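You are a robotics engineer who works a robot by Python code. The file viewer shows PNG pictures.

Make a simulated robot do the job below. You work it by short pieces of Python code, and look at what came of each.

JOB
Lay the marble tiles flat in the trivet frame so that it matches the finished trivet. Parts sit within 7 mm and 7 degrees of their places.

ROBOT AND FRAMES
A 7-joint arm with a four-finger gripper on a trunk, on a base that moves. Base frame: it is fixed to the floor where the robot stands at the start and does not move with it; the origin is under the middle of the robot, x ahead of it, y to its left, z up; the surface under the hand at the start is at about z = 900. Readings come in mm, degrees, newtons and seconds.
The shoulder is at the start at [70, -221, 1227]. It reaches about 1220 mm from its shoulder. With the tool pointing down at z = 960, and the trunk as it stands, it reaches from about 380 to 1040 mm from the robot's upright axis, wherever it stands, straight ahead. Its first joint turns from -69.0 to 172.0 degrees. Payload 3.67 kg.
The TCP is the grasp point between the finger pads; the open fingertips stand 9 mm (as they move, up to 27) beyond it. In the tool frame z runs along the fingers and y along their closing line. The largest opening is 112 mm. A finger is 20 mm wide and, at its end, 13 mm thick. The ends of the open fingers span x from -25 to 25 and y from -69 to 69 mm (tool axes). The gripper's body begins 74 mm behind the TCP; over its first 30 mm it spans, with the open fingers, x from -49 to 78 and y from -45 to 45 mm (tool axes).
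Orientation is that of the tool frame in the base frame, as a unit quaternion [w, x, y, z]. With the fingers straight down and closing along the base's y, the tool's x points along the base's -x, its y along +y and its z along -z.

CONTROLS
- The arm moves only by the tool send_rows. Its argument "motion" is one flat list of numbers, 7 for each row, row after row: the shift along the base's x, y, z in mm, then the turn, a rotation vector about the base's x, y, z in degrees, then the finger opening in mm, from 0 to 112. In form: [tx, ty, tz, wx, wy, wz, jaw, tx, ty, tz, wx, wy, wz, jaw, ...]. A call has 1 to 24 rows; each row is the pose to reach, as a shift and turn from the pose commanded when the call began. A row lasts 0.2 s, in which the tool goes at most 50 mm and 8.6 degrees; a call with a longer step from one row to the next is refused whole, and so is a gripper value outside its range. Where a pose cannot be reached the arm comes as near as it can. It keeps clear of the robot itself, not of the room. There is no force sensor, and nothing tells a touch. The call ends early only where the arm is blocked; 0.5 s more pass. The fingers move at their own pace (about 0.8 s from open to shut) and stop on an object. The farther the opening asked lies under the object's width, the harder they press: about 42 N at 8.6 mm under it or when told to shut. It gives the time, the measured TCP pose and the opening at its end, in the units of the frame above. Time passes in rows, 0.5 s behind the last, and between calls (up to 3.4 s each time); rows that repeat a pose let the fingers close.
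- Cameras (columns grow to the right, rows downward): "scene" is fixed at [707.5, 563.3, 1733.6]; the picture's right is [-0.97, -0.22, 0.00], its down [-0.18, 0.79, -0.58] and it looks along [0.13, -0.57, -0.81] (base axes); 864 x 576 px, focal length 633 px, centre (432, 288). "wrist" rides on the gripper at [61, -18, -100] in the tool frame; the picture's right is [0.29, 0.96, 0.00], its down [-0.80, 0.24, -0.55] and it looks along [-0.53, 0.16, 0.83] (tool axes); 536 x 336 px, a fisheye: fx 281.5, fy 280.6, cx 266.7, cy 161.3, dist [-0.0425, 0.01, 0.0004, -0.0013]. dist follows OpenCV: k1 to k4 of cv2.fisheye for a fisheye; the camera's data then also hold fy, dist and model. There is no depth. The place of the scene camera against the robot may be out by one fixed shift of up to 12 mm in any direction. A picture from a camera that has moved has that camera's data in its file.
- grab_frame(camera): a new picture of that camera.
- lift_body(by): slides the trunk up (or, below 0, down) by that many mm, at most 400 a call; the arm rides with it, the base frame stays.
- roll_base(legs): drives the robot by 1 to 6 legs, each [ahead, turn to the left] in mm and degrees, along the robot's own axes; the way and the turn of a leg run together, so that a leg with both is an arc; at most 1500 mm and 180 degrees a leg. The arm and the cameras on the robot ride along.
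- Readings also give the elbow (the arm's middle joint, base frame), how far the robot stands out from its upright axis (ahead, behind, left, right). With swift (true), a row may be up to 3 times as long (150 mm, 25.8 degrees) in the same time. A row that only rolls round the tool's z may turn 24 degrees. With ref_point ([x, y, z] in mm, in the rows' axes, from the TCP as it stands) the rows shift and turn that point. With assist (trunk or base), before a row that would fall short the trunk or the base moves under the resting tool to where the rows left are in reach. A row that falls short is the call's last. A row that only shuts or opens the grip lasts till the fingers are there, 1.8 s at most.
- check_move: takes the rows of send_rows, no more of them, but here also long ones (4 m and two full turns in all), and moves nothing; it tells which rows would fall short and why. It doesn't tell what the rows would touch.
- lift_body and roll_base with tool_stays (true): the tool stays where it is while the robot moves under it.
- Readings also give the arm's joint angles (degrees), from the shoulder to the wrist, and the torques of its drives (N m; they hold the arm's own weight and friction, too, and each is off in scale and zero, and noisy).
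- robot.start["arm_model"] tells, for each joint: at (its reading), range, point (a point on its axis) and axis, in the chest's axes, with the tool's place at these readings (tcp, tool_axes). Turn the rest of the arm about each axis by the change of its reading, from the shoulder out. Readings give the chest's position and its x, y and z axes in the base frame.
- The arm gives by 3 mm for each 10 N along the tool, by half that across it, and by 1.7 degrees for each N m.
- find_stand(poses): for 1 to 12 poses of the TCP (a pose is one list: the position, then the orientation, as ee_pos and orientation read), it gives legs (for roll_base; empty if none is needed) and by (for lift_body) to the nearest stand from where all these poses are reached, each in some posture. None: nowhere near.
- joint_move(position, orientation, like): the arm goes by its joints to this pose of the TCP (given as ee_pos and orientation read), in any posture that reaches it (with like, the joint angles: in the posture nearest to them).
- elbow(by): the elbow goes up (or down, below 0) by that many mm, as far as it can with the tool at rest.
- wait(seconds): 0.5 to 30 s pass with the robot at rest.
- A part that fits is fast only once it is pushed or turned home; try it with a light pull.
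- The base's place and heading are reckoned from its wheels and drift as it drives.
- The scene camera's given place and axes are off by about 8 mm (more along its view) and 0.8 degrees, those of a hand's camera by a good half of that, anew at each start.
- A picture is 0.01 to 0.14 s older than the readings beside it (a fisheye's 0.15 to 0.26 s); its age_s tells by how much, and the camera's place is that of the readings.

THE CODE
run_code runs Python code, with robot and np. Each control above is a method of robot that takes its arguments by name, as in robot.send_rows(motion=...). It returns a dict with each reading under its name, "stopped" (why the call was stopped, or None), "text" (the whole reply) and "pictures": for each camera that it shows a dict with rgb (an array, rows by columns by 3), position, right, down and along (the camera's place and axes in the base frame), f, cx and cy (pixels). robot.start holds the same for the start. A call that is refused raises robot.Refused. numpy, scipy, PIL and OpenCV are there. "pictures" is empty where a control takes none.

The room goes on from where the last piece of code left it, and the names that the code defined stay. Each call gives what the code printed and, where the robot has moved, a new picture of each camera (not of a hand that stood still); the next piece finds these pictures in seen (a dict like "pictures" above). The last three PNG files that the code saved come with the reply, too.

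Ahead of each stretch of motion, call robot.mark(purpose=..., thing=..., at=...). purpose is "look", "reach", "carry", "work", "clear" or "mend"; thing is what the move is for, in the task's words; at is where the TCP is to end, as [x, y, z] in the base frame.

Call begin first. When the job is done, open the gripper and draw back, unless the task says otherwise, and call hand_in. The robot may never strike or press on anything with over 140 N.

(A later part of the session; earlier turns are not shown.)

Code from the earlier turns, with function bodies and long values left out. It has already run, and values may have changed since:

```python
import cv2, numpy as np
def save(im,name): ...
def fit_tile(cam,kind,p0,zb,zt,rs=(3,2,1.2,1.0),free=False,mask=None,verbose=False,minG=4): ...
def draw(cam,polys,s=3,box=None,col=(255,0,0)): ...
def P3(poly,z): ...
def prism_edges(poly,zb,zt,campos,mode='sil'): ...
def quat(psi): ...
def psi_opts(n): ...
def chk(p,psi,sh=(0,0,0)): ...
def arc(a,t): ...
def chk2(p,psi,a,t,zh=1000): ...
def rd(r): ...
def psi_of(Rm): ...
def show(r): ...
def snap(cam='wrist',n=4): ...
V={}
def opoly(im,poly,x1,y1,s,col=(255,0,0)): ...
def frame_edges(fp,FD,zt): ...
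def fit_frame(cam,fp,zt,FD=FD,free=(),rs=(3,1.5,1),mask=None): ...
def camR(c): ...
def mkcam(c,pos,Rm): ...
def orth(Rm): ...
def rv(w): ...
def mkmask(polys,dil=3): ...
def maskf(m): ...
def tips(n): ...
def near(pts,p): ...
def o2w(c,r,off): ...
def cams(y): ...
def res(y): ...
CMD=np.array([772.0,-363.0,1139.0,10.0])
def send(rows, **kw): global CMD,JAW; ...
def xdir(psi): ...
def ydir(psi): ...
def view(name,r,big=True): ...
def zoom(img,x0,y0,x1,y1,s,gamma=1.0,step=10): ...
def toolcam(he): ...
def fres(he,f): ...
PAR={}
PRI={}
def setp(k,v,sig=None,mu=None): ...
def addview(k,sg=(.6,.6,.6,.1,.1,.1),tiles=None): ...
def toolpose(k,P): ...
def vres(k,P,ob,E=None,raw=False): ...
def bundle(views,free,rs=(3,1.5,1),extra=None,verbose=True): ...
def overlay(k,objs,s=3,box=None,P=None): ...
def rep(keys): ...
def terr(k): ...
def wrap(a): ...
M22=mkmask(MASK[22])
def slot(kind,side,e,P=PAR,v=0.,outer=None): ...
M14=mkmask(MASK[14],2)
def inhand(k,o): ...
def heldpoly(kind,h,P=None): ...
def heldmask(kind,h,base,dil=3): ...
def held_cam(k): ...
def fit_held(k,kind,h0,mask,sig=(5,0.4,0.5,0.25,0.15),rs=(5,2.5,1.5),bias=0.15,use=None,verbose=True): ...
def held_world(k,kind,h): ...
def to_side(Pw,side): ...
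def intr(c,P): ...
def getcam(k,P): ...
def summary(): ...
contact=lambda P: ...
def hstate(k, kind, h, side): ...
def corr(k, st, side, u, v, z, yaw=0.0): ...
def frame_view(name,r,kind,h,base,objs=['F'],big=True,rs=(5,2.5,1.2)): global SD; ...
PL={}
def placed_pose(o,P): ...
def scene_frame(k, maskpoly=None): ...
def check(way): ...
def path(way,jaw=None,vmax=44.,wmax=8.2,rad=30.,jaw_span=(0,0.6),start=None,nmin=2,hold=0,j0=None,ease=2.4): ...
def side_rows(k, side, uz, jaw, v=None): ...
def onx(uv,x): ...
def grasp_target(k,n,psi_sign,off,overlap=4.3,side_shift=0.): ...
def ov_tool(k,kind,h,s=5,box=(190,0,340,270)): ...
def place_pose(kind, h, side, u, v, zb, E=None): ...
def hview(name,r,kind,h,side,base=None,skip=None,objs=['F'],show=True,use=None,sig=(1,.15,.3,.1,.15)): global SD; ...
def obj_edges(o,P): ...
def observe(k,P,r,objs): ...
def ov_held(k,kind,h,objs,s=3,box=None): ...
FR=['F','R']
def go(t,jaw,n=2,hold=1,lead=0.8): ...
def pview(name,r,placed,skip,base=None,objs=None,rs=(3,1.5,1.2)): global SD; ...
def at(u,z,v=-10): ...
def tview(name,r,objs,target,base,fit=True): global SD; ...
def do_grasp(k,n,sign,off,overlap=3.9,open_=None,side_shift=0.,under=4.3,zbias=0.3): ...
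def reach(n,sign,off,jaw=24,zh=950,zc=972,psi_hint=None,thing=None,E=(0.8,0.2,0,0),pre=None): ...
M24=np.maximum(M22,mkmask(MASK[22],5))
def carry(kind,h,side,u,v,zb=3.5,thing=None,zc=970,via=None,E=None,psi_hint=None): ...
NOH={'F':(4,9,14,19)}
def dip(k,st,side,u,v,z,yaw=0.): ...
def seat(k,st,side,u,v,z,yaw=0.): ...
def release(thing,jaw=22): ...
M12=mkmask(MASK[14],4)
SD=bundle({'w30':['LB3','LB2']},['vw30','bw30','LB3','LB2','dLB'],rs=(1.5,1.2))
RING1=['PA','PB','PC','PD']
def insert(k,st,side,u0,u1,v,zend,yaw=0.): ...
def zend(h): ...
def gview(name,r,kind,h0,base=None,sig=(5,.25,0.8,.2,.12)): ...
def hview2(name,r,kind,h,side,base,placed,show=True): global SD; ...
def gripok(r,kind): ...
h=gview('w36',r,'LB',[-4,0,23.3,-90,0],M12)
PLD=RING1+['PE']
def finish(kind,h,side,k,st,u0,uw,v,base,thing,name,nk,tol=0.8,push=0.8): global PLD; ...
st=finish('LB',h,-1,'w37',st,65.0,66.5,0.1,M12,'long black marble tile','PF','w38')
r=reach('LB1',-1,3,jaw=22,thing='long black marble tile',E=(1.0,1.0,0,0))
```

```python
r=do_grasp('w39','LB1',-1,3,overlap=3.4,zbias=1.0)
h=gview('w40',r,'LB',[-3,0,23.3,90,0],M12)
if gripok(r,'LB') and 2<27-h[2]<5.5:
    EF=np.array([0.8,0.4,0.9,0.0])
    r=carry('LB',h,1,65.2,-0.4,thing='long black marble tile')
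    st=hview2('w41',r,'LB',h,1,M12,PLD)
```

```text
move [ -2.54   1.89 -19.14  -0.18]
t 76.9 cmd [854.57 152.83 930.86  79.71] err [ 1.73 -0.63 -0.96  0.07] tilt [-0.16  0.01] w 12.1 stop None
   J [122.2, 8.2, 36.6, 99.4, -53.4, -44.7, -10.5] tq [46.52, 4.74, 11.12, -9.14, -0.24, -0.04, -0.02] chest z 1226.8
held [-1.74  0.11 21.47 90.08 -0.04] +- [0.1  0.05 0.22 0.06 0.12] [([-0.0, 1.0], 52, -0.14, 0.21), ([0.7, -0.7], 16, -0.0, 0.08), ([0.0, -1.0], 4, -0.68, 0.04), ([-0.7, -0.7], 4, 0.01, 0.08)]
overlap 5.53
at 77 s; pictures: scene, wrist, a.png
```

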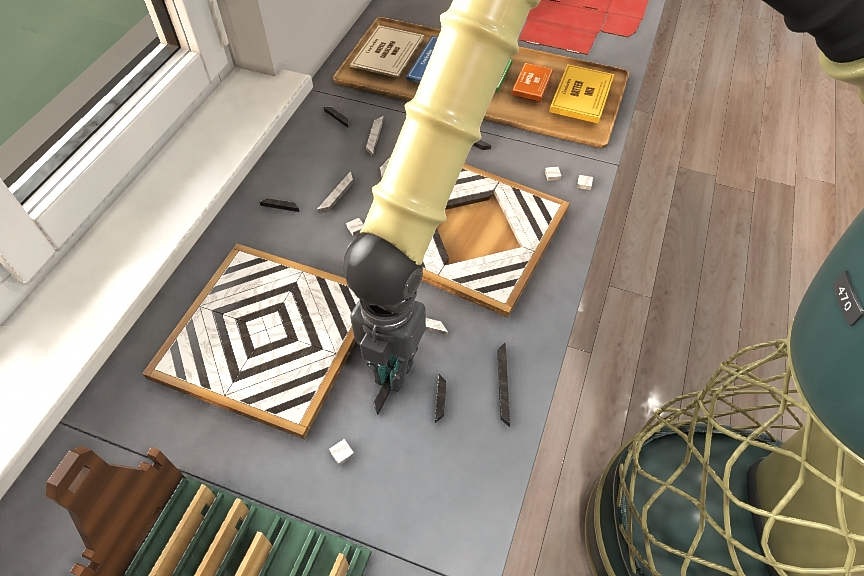

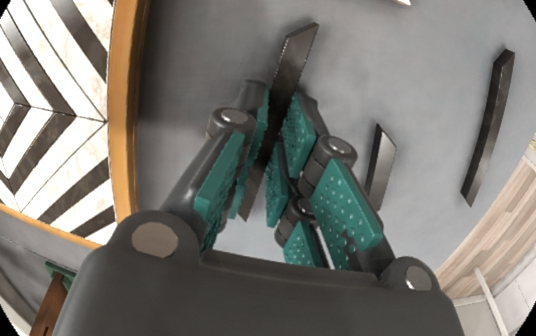

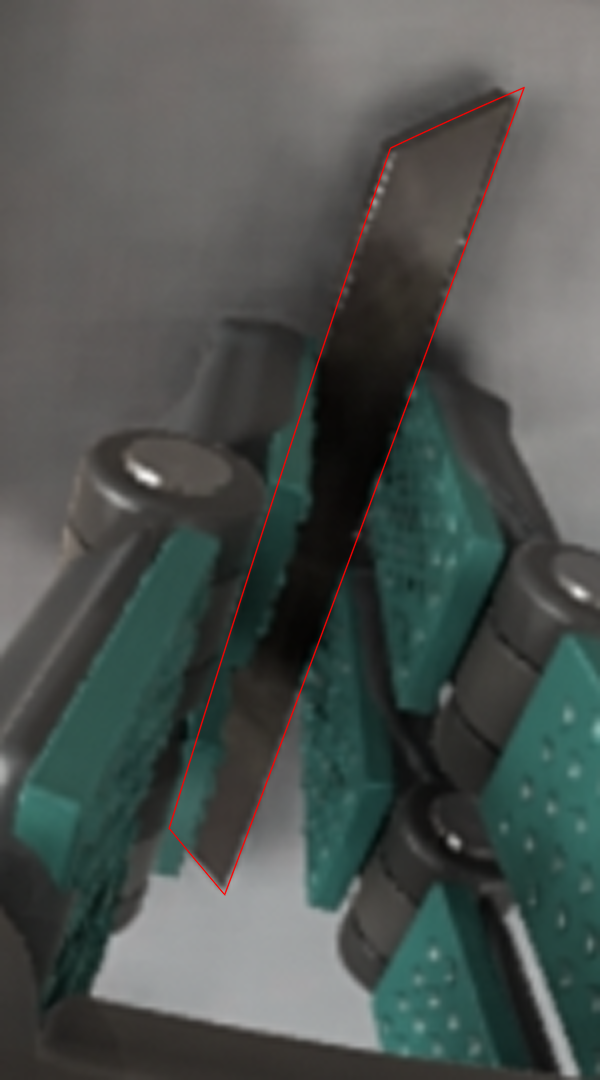

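```python
h=fit_held('w40','LB',np.array([-3,0,23.3,90,0.]),M12,sig=(5,.25,.8,.2,.12),bias=0.25)
EF=np.array([0.8,0.4,0.9,0.0])
r=carry('LB',h,1,65.2,-0.4,thing='long black marble tile')
st=hview2('w41',r,'LB',h,1,M12,PLD)
```

```text
held [-1.81  0.18 21.96 90.19  0.01] +- [0.1  0.05 0.22 0.06 0.12] [([-0.0, 1.0], 53, -0.02, 0.14), ([0.7, -0.7], 16, -0.01, 0.06), ([-0.7, -0.7], 4, -0.04, 0.08)]
11 rows to [771.  -80.2 950.8  30. ]
t 79.7 cmd [771.01 -80.23 950.8   29.97] err [ 1.39 -1.57 -0.6   0.05] tilt [-0.08 -0.14] w 12.1 stop None
   J [139.8, 16.1, 13.3, 123.6, -50.6, -27.5, 27.2] tq [36.52, -3.38, 7.18, -8.11, -0.32, 0.11, 0.23] chest z 1227.2
w41 F:327/0.15 R:397/0.22
terr [ 1.4  -0.46 -0.19  0.16 -0.21 -0.14] sd [0.09 0.09 0.07] state u,v,yaw,z,dz [64.15 -0.34  0.16  2.4   0.56]
at 80 s; pictures: scene, wrist, w.png
```

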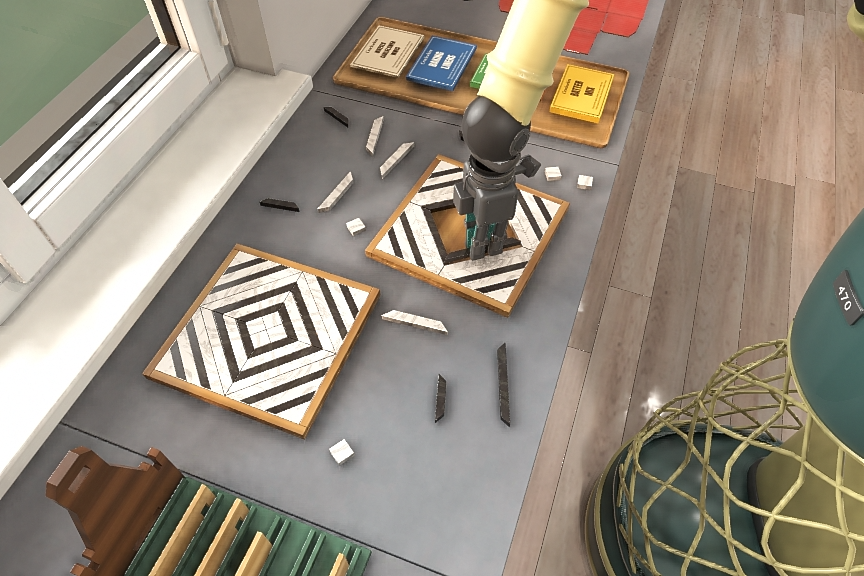

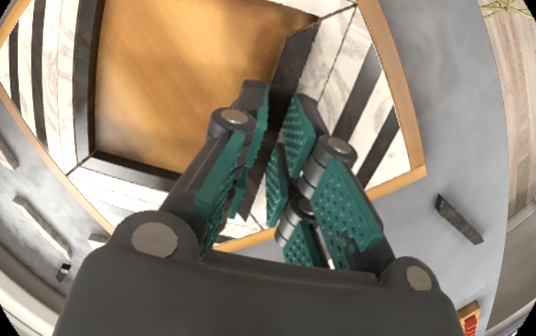

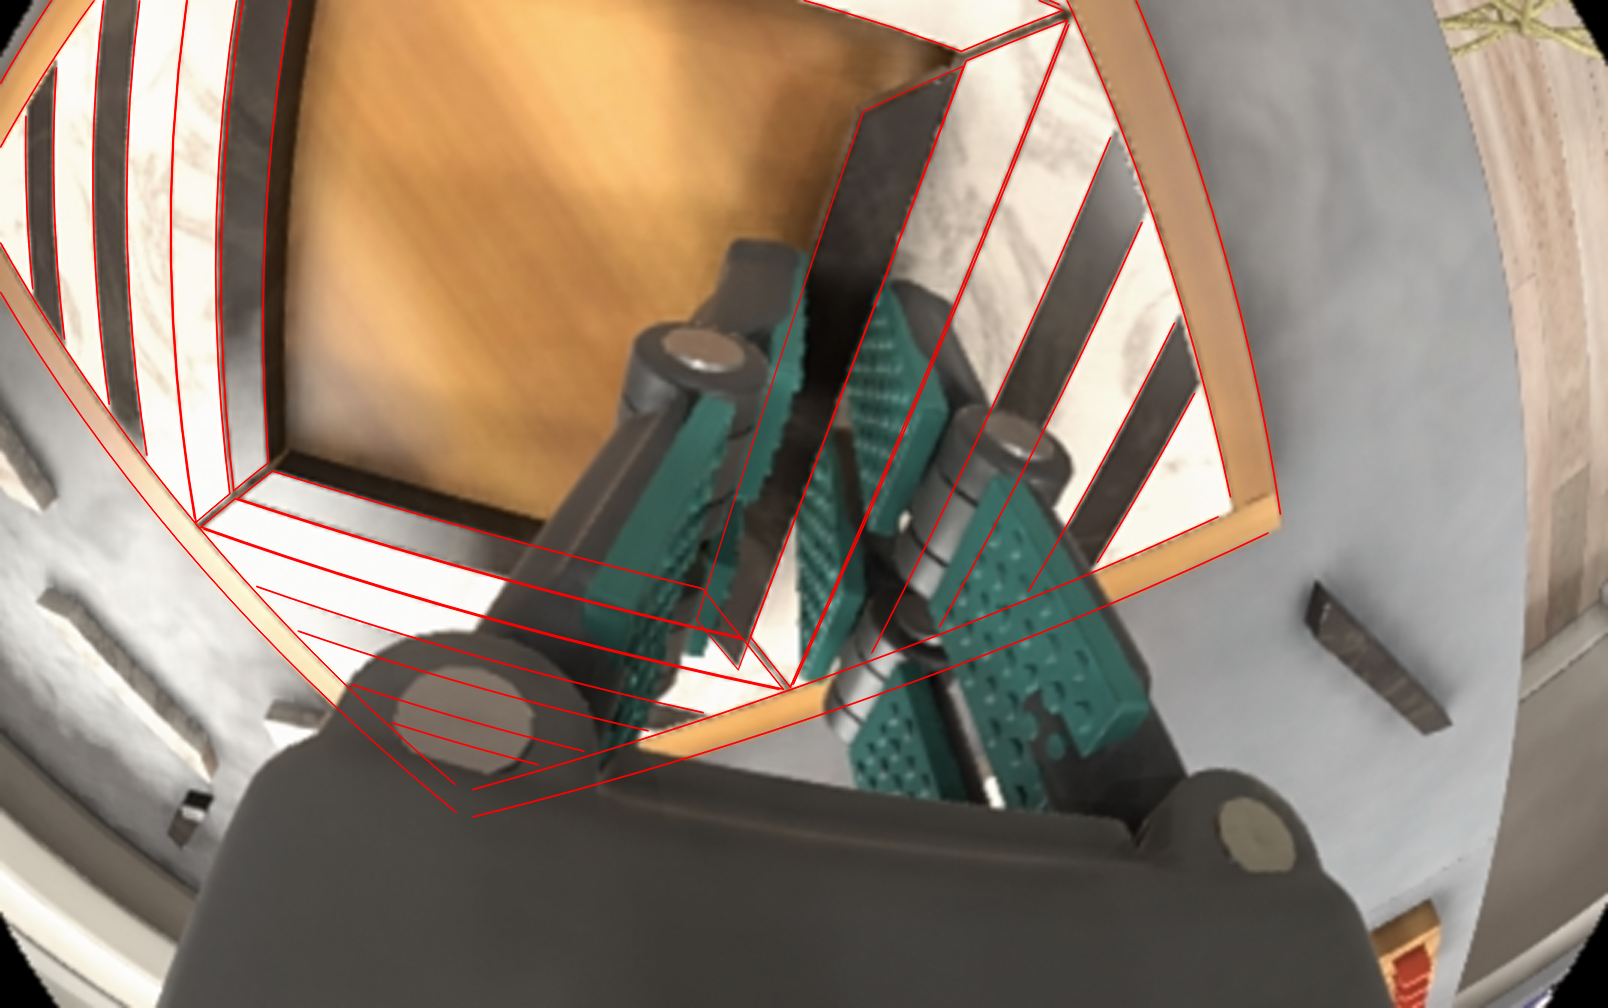

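```python
import inspect
st=finish('LB',h,1,'w41',st,65.0,66.5,-0.4,M12,'long black marble tile','PG','w42')
```

```text
move [-0.38  0.76 -4.7  -0.16] [-1.52  2.76 -6.06 -0.16]
t 81.0 cmd [769.48 -77.47 944.73  29.81] err [ 1.42 -2.03 -0.33 -0.16] tilt [ 0.03 -0.11] w 12.1 stop None
   J [139.3, 15.3, 13.0, 123.5, -50.6, -26.5, 27.9] tq [35.64, -2.65, 6.65, -6.43, -0.07, -0.13, 0.18] chest z 1227.2
w42 F:302/0.14 R:380/0.22
terr [ 2.13 -0.89  0.04 -0.11 -0.12 -0.15] sd [0.09 0.09 0.07] state u,v,yaw,z,dz [66.52 -0.9  -0.27 -3.43  0.38]
t 81.8 cmd [769.48 -77.47 944.73  29.81] err [ 0.32 -1.63  0.17 -0.16] tilt [0. 0.] w 21.4 stop None
   J [139.4, 15.3, 13.1, 123.7, -50.6, -26.4, 28.0] tq [35.52, -2.17, 6.02, -7.12, -0.43, 0.02, 0.24] chest z 1227.2
released
at 82 s; pictures: scene, wrist, b.png, a.png
```

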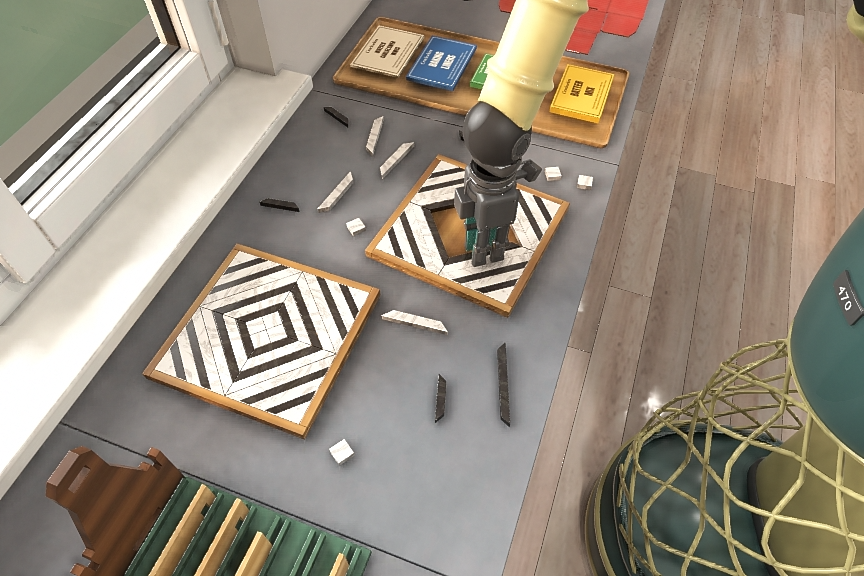

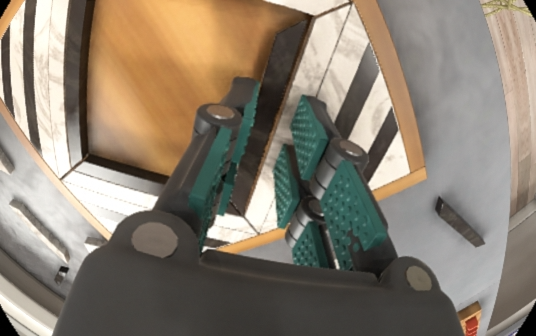

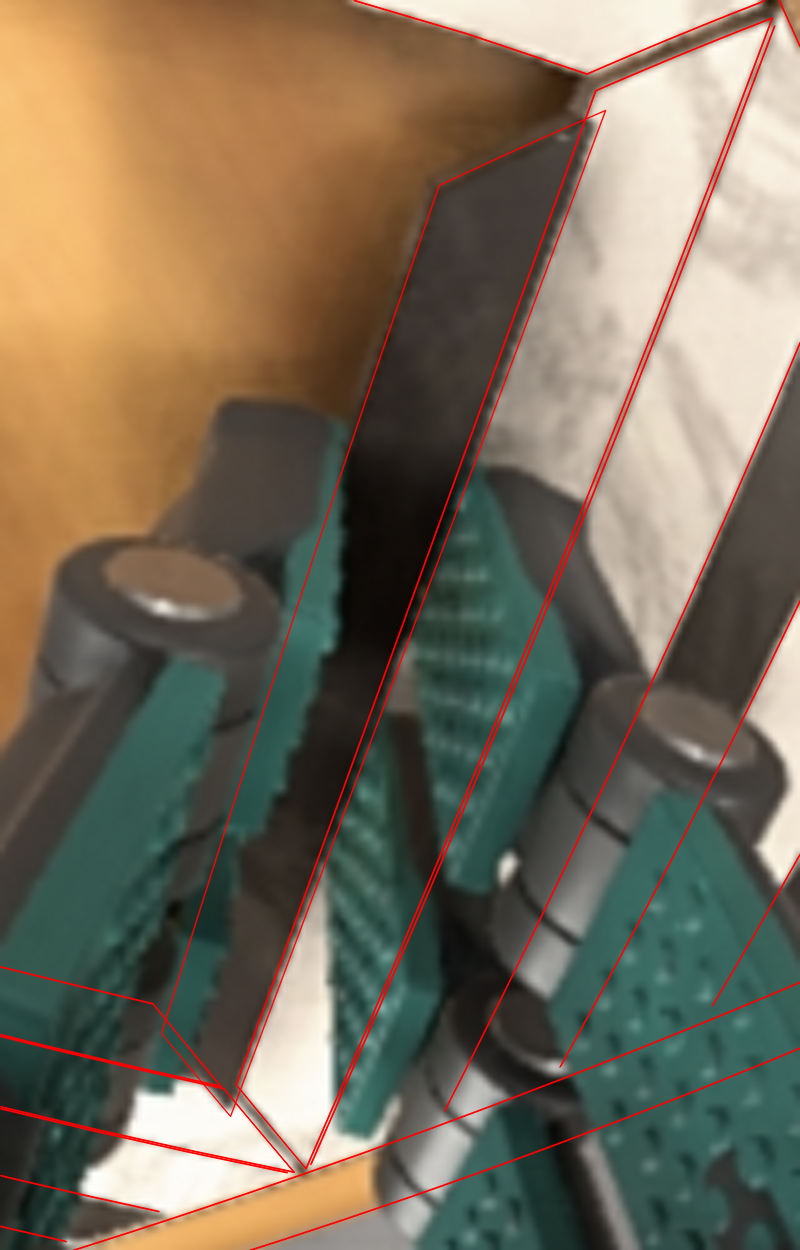

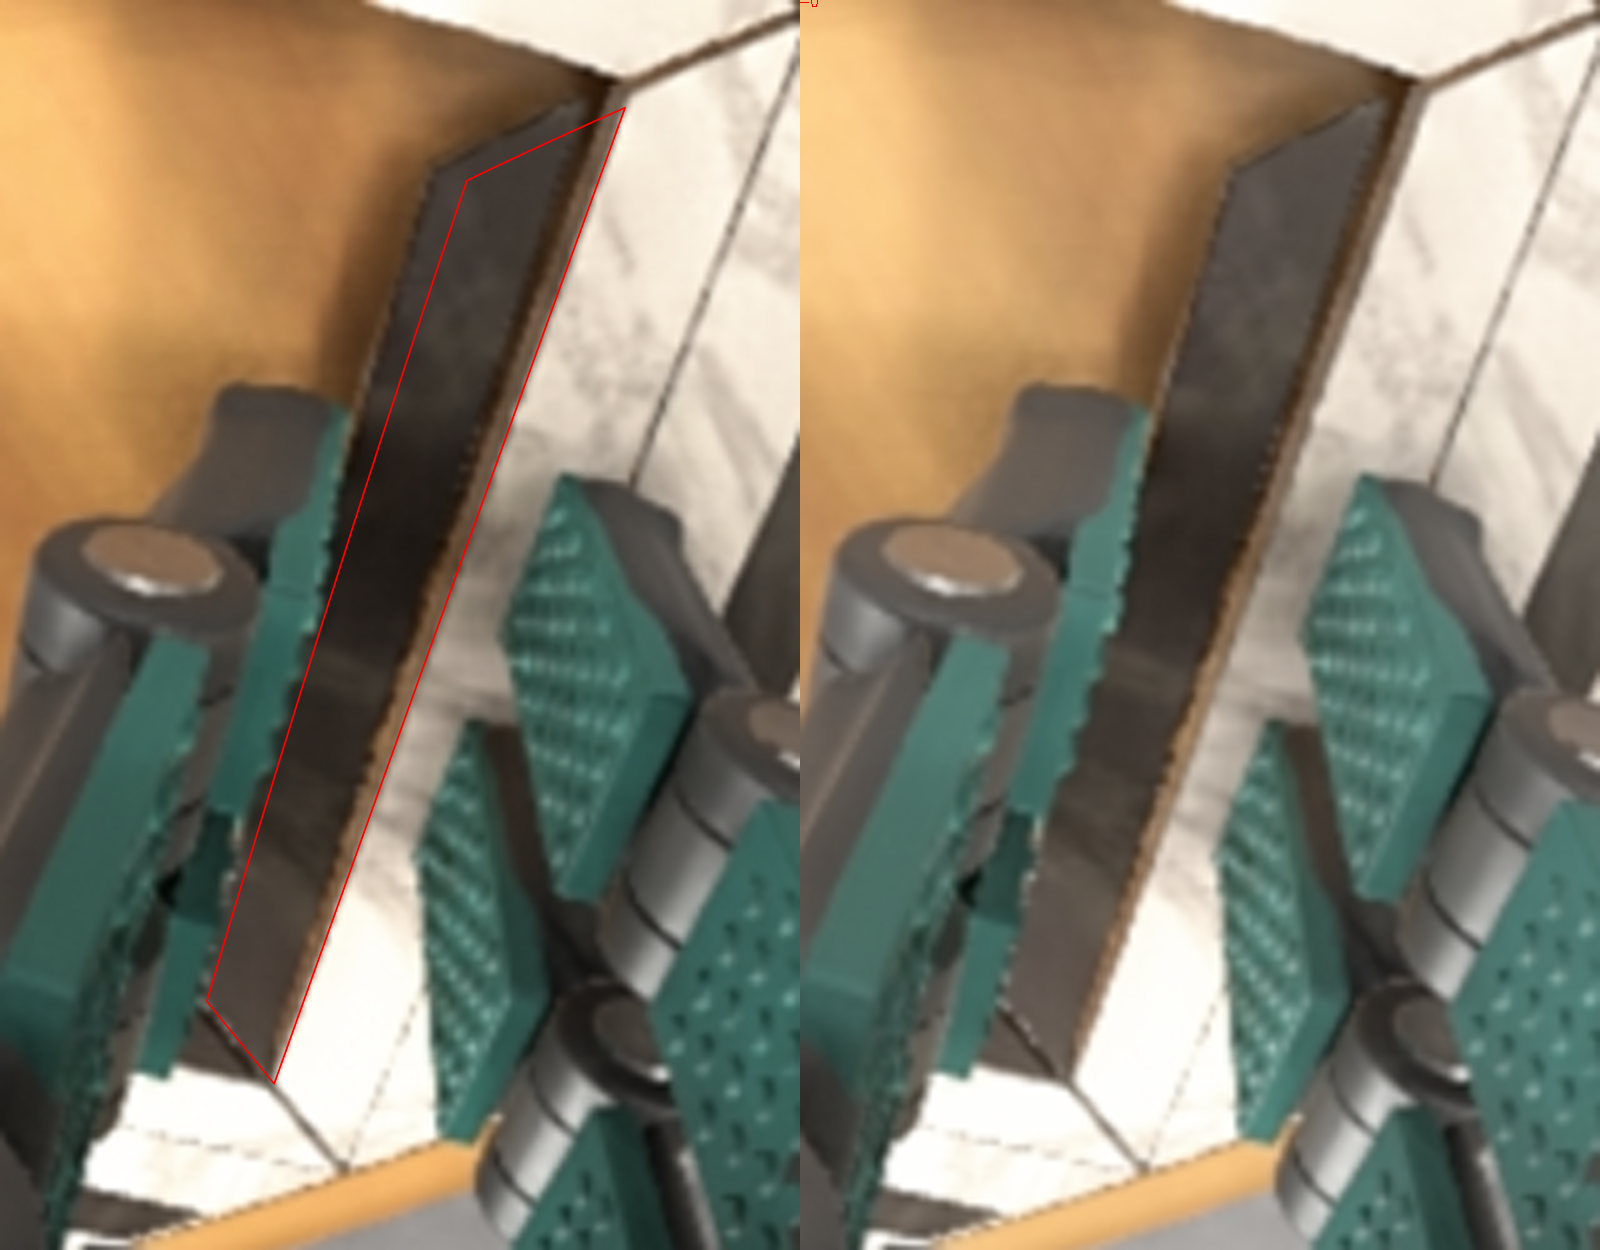

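```python
setp('PG',[63.8,-0.9,0.5],[3,2,2])
SD=bundle({'w42r':FR+['PG']},['vw42r','bw42r','PG'],rs=(3,2,1.2));print(PAR['PG'],SD['PG'])
a=ov_held('w42r',None,None,['PG','PC','PE'],6,(190,0,350,250));save(a,'a.png')
print(PL)
for n in ['MW1','MW2','MW3','MW4','LB4','SB1','SB2','SB3','SB4','Q1','Q2','Q3','Q4']: print(n,np.round(PAR[n],1))
for k in ['LW','LB','MW','SB','Q']: print(k,PAR['d'+k])
print(PAR['fp'],PAR['z'])
```

```text
w42r F:287/0.14 PG:97/0.31 R:383/0.21
[64.32393256 -1.27521399 -0.03833136] [0.07163165 0.11787112 0.08634964]
{'PA': ('LW', -1), 'PC': ('LW', 1), 'PB': ('LW', 0), 'PD': ('LW', 2), 'PE': ('LB', 0), 'PF': ('LB', -1), 'PG': ('LB', 1)}
MW1 [848.   62.6  87. ]
MW2 [1042.9 -162.6  -15.9]
MW3 [1022.  -319.8 -175.8]
MW4 [ 967.7 -267.6  160.1]
LB4 [ 703.3  134.3 -168. ]
SB1 [783.4 176.8   8.2]
SB2 [1130.1 -114.8   90.9]
SB3 [1105.6 -357.    58.7]
SB4 [ 837.6 -345.9 -111.7]
Q1 [894.2 281.9  49.4]
Q2 [989.7 -95.8  44.2]
Q3 [ 683.8 -294.4   19.4]
Q4 [ 626.2 -285.5   -0.3]
LW [157.74254816  13.5932359 ]
LB [129.15222264  11.87629888]
MW [102.93972122  14.44887571]
SB [71.25831705 11.42779371]
Q [23.48848664 23.79281059]
[ 802.37254377 -130.40867181   29.78044687] [898.64115353   9.70055466  17.89569833]
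at 82 s; pictures: a.png
```

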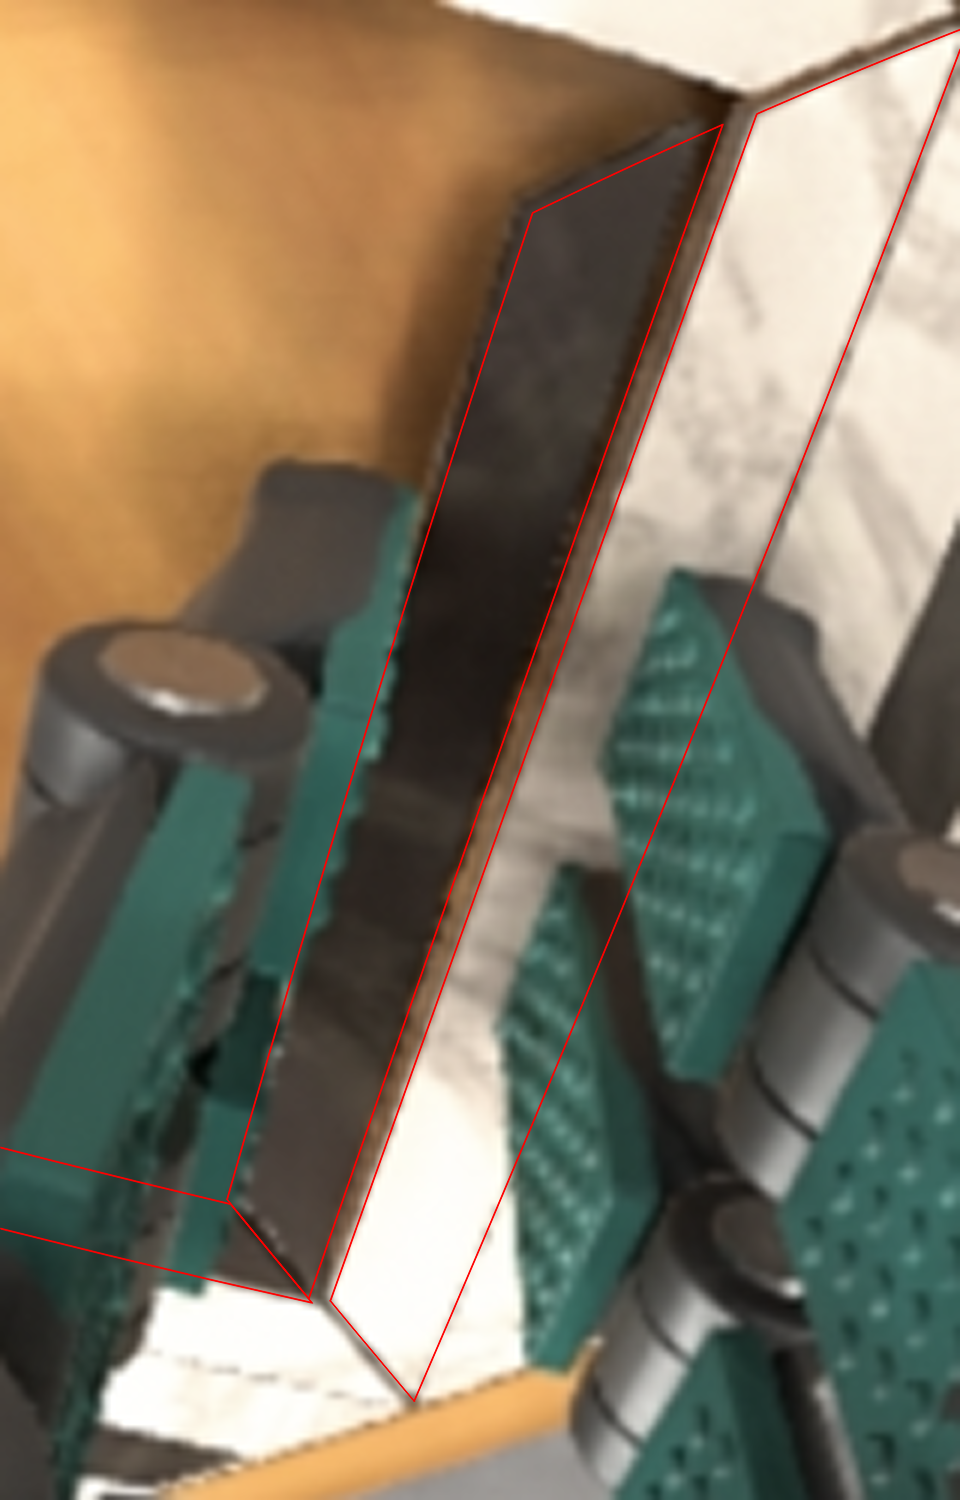

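```python
PAR['PG']=np.array([63.5,-1.0,0.7])
p=PAR['MW1'];print(check([[CMD[0],CMD[1],972,CMD[3]],[p[0],p[1],972,p[2]-90],[p[0],p[1],930,p[2]-90]]))
r=reach('MW1',-1,0,jaw=22,thing='medium white marble tile',E=(1,0.5,0,0))
tview('w43',r,['MW1','F','R','SB1','LB4'],'MW1',M24)
```

```text
every row is in reach
8 rows, psi -3.0
t 83.9 cmd [846.98  62.13 950.    -3.03] err [ 0.42  0.07 -0.6   0.05] tilt [0.01 0.23] w 21.4 stop None
   J [133.6, 3.0, 19.7, 107.3, -31.2, -32.2, 51.9] tq [43.35, 5.5, 5.9, -10.1, -0.44, -0.02, 0.09] chest z 1226.7
w43 MW1:114/0.24 F:153/0.11 SB1:84/0.29 R:204/0.23
terr [-0.07  1.36  0.35  0.14 -0.01  0.17] sd [0.06 0.1  0.07 0.06 0.08 0.02] MW1 [847.54  62.66  87.07] [-0.44  0.04  0.1 ]
at 84 s; pictures: scene, wrist, w.png
```

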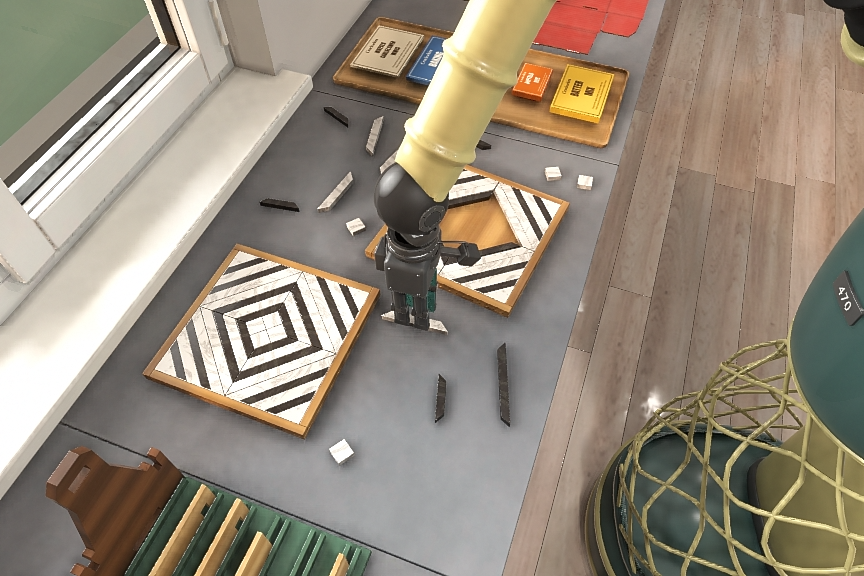

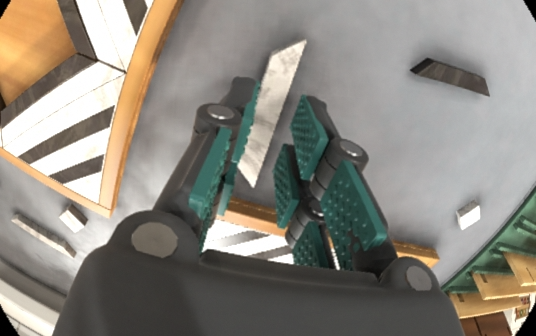

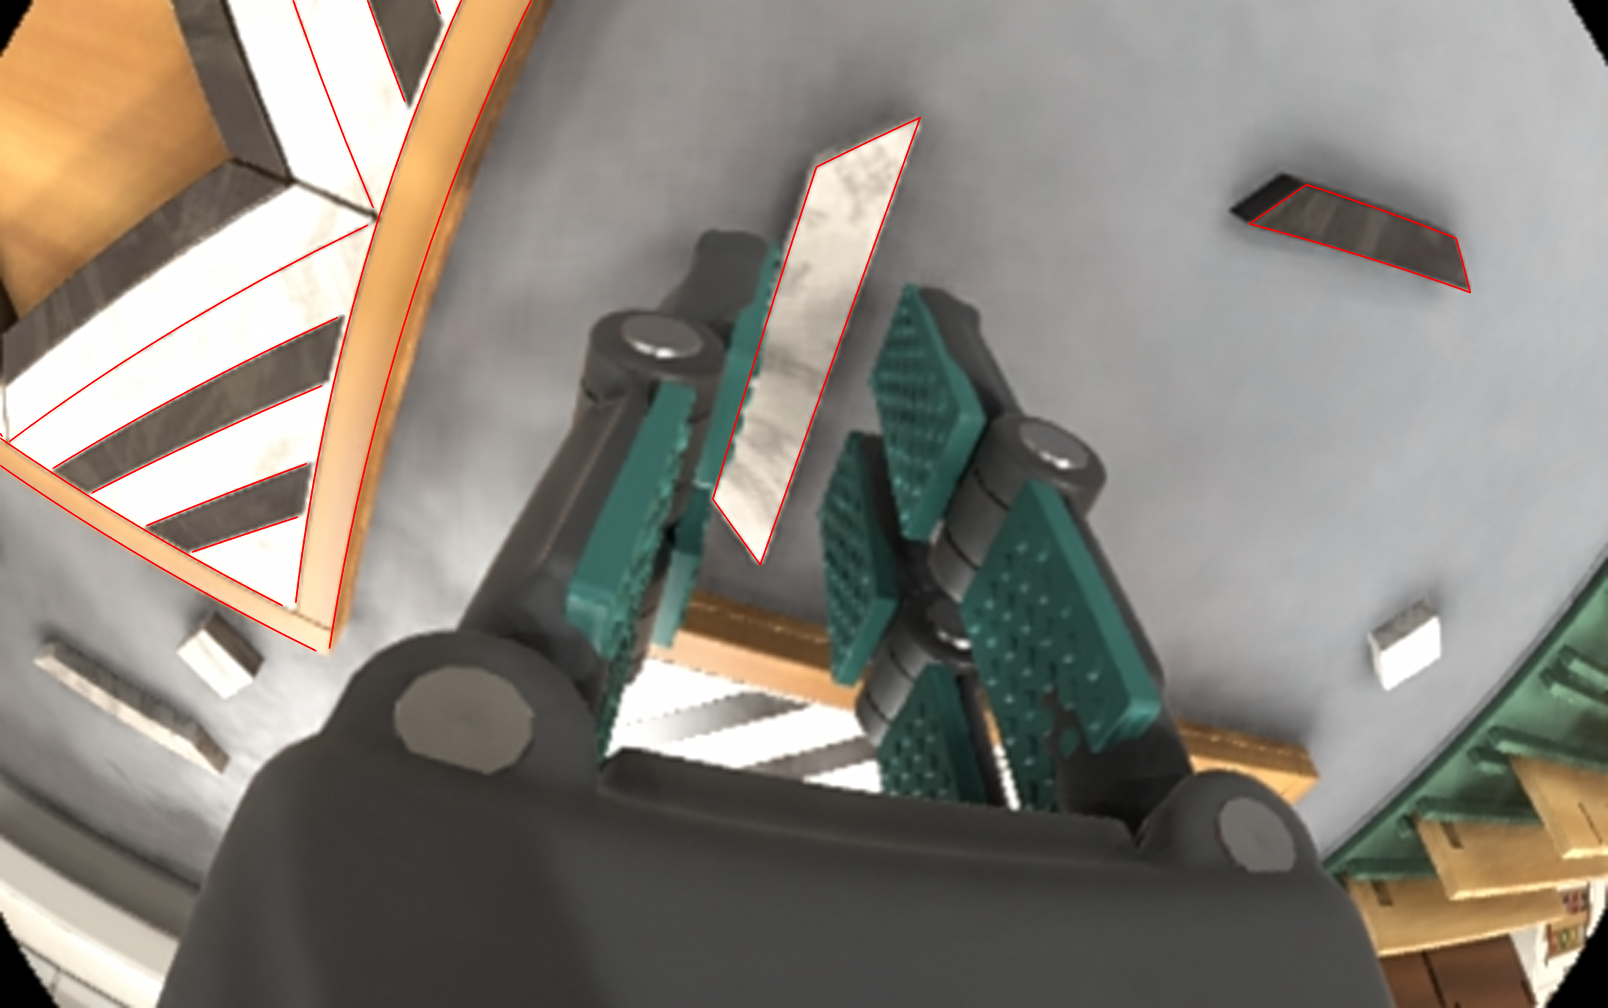

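```python
r=do_grasp('w43','MW1',-1,0,overlap=3.4,zbias=0.6)
h=gview('w44',r,'MW',[0,0,23.3,90,0],M14);print(gripok(r,'MW'))
```

```text
move [  0.63  -0.82 -18.53  -0.04]
t 85.6 cmd [847.6   61.31 931.47  -3.07] err [ 0.7  -1.41 -0.37  0.09] tilt [0.01 0.23] w 15.0 stop None
   J [132.0, 2.4, 19.0, 106.9, -31.4, -30.8, 51.8] tq [42.36, 5.73, 5.73, -11.33, -0.22, -0.08, 0.19] chest z 1226.7
held [ 0.65  0.12 22.33 90.05  0.01] +- [0.1  0.05 0.23 0.07 0.12] [([-0.0, 1.0], 40, -0.02, 0.14), ([0.7, -0.7], 21, -0.03, 0.22), ([-0.7, -0.7], 7, -0.02, 0.05)]
overlap 4.67
True
at 86 s; pictures: scene, wrist, a.png
```

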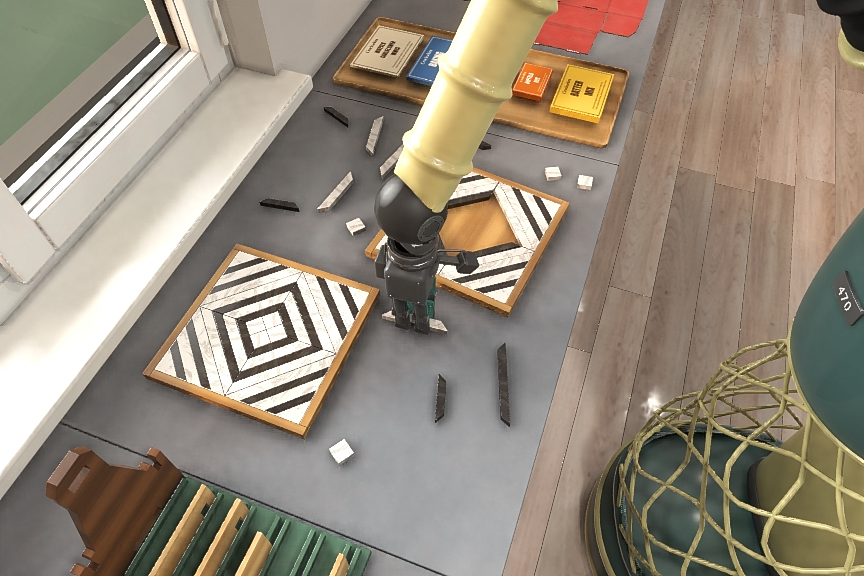

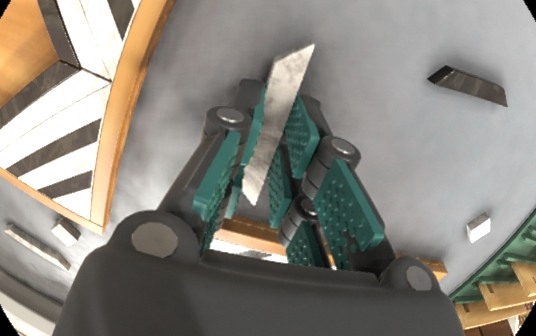

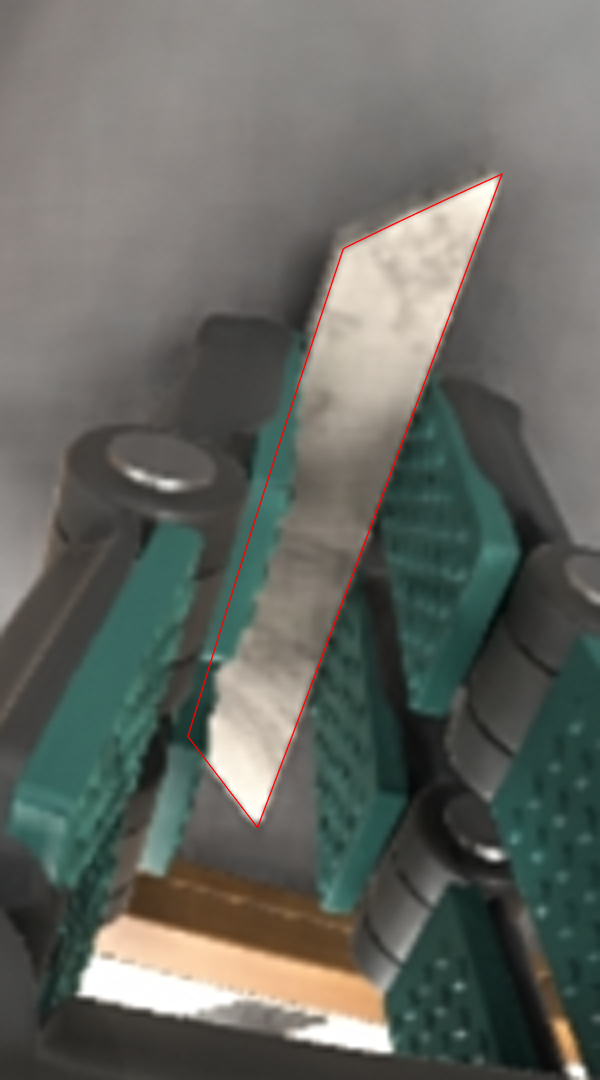

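```python
old=PAR['dMW'].copy();oldp=PAR['MW1'].copy();print(PRI.get('dMW'))
PRI['dMW']=(old.copy(),np.array([1.,0.5]))
V['w43']['mask']=M24
SD=bundle({'w43':['MW1','F','R','SB1']},['vw43','bw43','MW1','dMW'],rs=(2,1.2));print(PAR['dMW'],SD['dMW'],PAR['bw43'],PAR['vw43'],PAR['MW1'])
V['w44']['mask']=heldmask('MW',h,M14);V['w44']['skip']=dict(NOH);addview('w44',(1.5,1.5,1.5,.12,.12,.2))
SD=bundle({'w44':['F','R','SB1']},['vw44','bw44'],rs=(5,2.5,1.2));print(terr('w44'),SD['vw44'],inhand('w44','MW1'))
hh=fit_held('w44','MW',np.array([0,0,23.3,90,0]),M14,sig=(5,.25,0.8,.2,.12))
```

```text
(array([107.6,  15.4]), array([4. , 1.5]))
w43 MW1:113/0.18 F:153/0.11 SB1:84/0.29 R:204/0.24
[102.6764031   14.66976512] [0.27852525 0.18350456] [ 0.32453649 -0.06332711] [-0.38090985  1.05915047  1.11053613 -0.01737003  0.04357714  0.14122332] [847.53196366  62.54732408  87.03196545]
w44 F:151/0.11 SB1:84/0.30 R:192/0.27
[ 0.45525148  0.67461704 -0.49844759  0.17524876 -0.04051686  0.20383589] [0.04319368 0.08630691 0.06318332 0.06685647 0.08166717 0.02011903] (array([ 0.53406153,  0.45750156, 22.62791986]), np.float64(90.07340871896345))
held [ 0.8  -0.05 22.05 90.05  0.03] +- [0.1  0.05 0.23 0.07 0.12] [([-0.0, 1.0], 40, -0.02, 0.14), ([0.7, -0.7], 22, -0.04, 0.22), ([-0.7, -0.7], 7, -0.04, 0.05)]
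at 86 s; pictures: none, as the robot has not moved
```

```python
PAR['dMW']=np.array([103.0,14.7]);h=np.array([0.7,0.05,22.4,90.05,0.0])
r=carry('MW',h,1,48.8,0.3,thing='medium white marble tile')
st=hview2('w45',r,'MW',h,1,M14,PLD)
```

```text
9 rows to [781.4 -94.7 951.2  29.8]
t 87.9 cmd [781.36 -94.68 951.24  29.83] err [ 2.64 -0.22 -1.14 -0.17] tilt [ 0.17 -0.19] w 15.0 stop None
   J [139.9, 17.4, 12.5, 122.5, -50.3, -28.4, 25.5] tq [36.95, -3.86, 6.62, -8.47, -0.24, -0.09, 0.17] chest z 1225.9
w45 F:406/0.14 R:477/0.23
terr [ 2.62  0.61 -0.54 -0.14  0.04 -0.14] sd [0.1  0.09 0.05] state u,v,yaw,z,dz [48.   -1.38 -0.14  2.06  0.09]
at 88 s; pictures: scene, wrist, w.png
```

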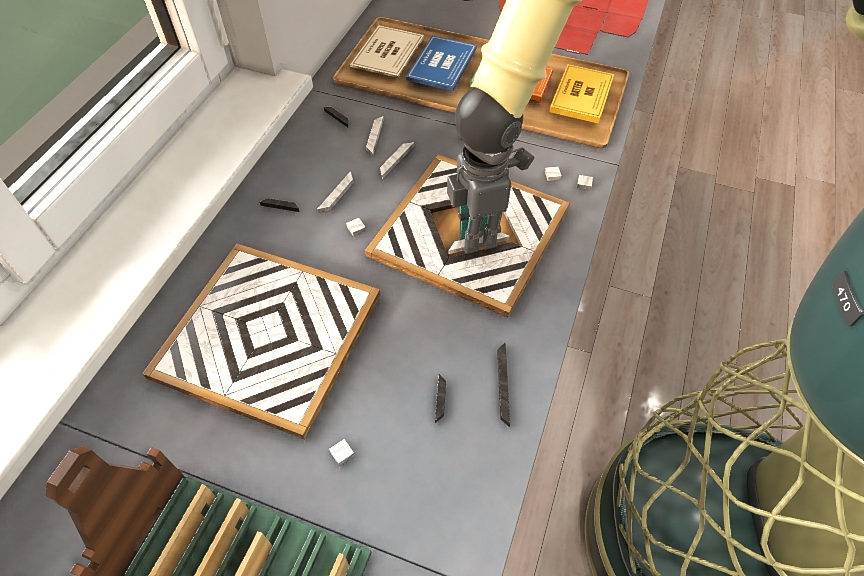

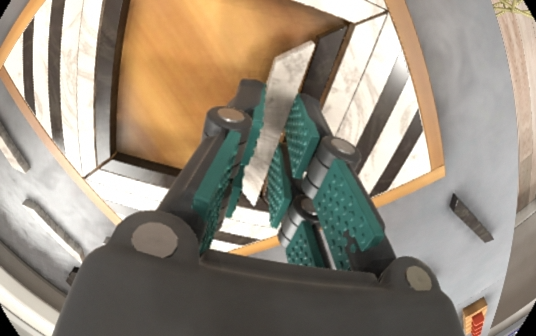

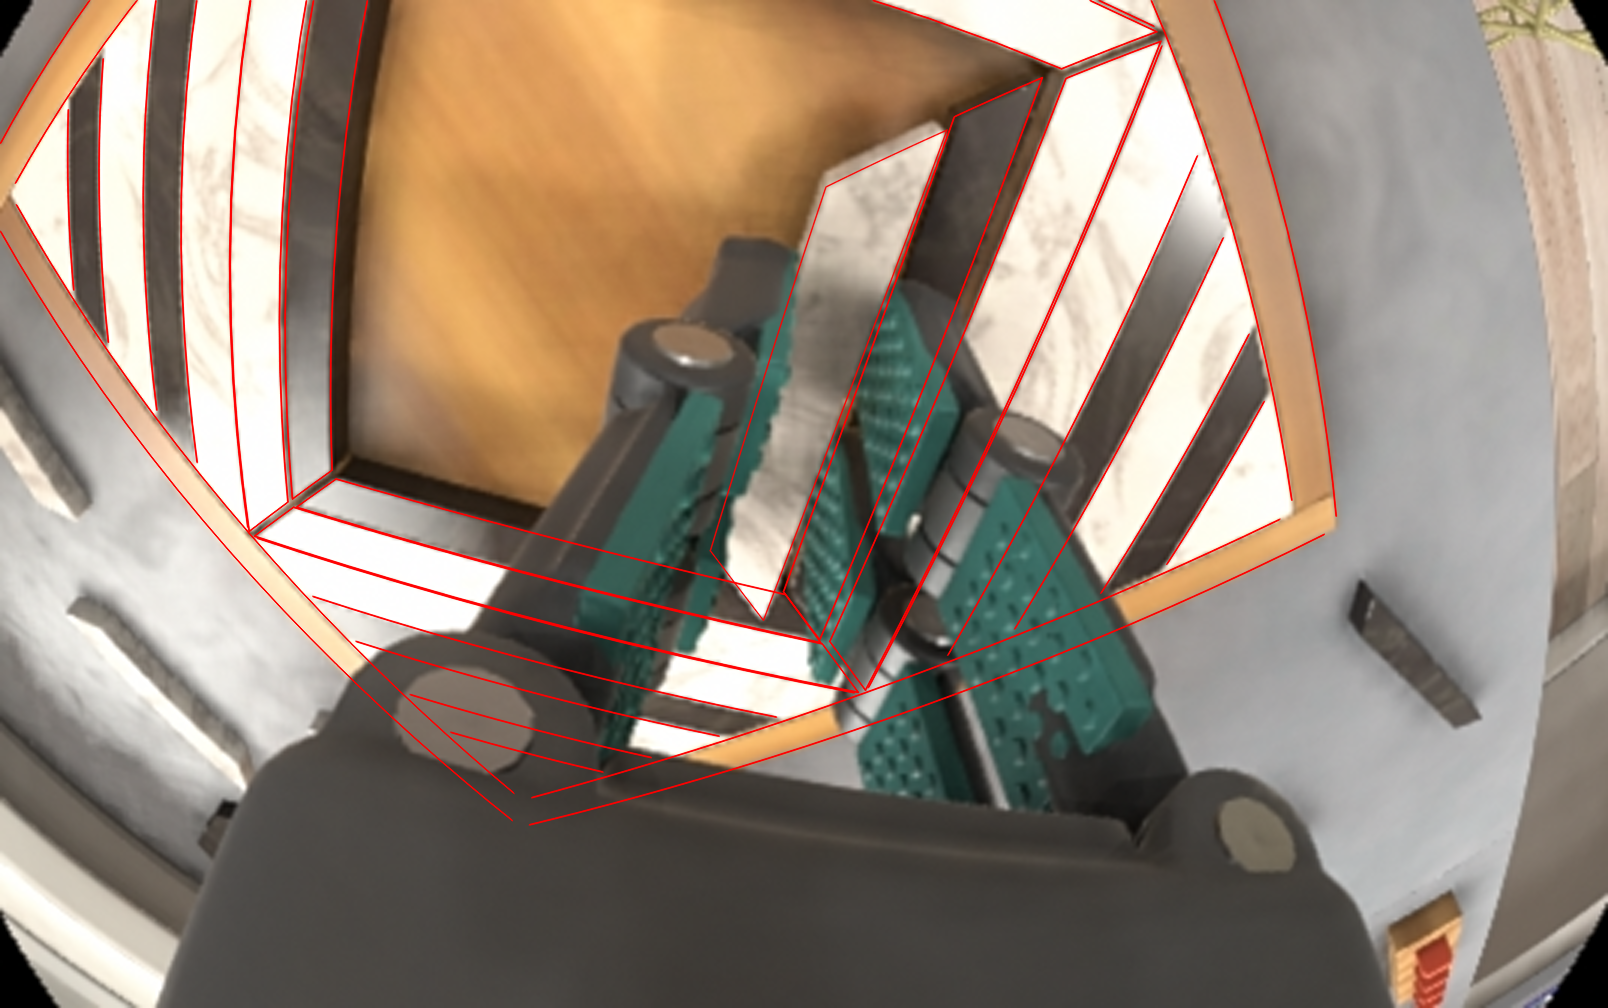

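```python
r=insert('w45',st,1,48.8,54.8,-0.3,zend(h)-0.3)
st=hview2('w46',r,'MW',h,1,M14,PLD,show=False)
hh=fit_held('w46','MW',h,M14,sig=(1,.5,0.5,.3,.2))
PAR['PG']=np.array([66.4,-1.0,0.0])
save(np.hstack([ov_held('w46','MW',h,FR+PLD,5,(200,0,380,250)),zoom(V['w46']['rgb'],200,0,380,250,5,0.8,step=1000)]),'b.png')
```

```text
move [-1.32  0.17 -4.36  0.14] [-4.3   5.37 -6.16  0.14]
t 89.2 cmd [777.06 -89.3  945.07  29.97] err [ 0.54 -1.7   0.13 -0.17] tilt [0. 0.] w 15.0 stop None
   J [139.2, 17.3, 12.8, 123.0, -52.1, -27.6, 27.5] tq [36.34, -4.11, 7.82, -4.19, 0.16, 0.27, 0.32] chest z 1226.6
w46 F:382/0.14 R:424/0.20
terr [ 1.45 -0.62 -0.01 -0.15  0.07 -0.21] sd [0.09 0.09 0.05] state u,v,yaw,z,dz [54.27  1.34 -0.01 -3.57  0.13]
held [ 3.88 -0.68 19.38 90.2   0.51] +- [0.1  0.06 0.26 0.08 0.19] [([-0.0, 1.0], 40, -0.15, 0.15), ([0.7, -0.7], 20, -0.12, 0.08), ([-0.7, -0.7], 7, -0.32, 0.12)]
at 89 s; pictures: scene, wrist, b.png
```

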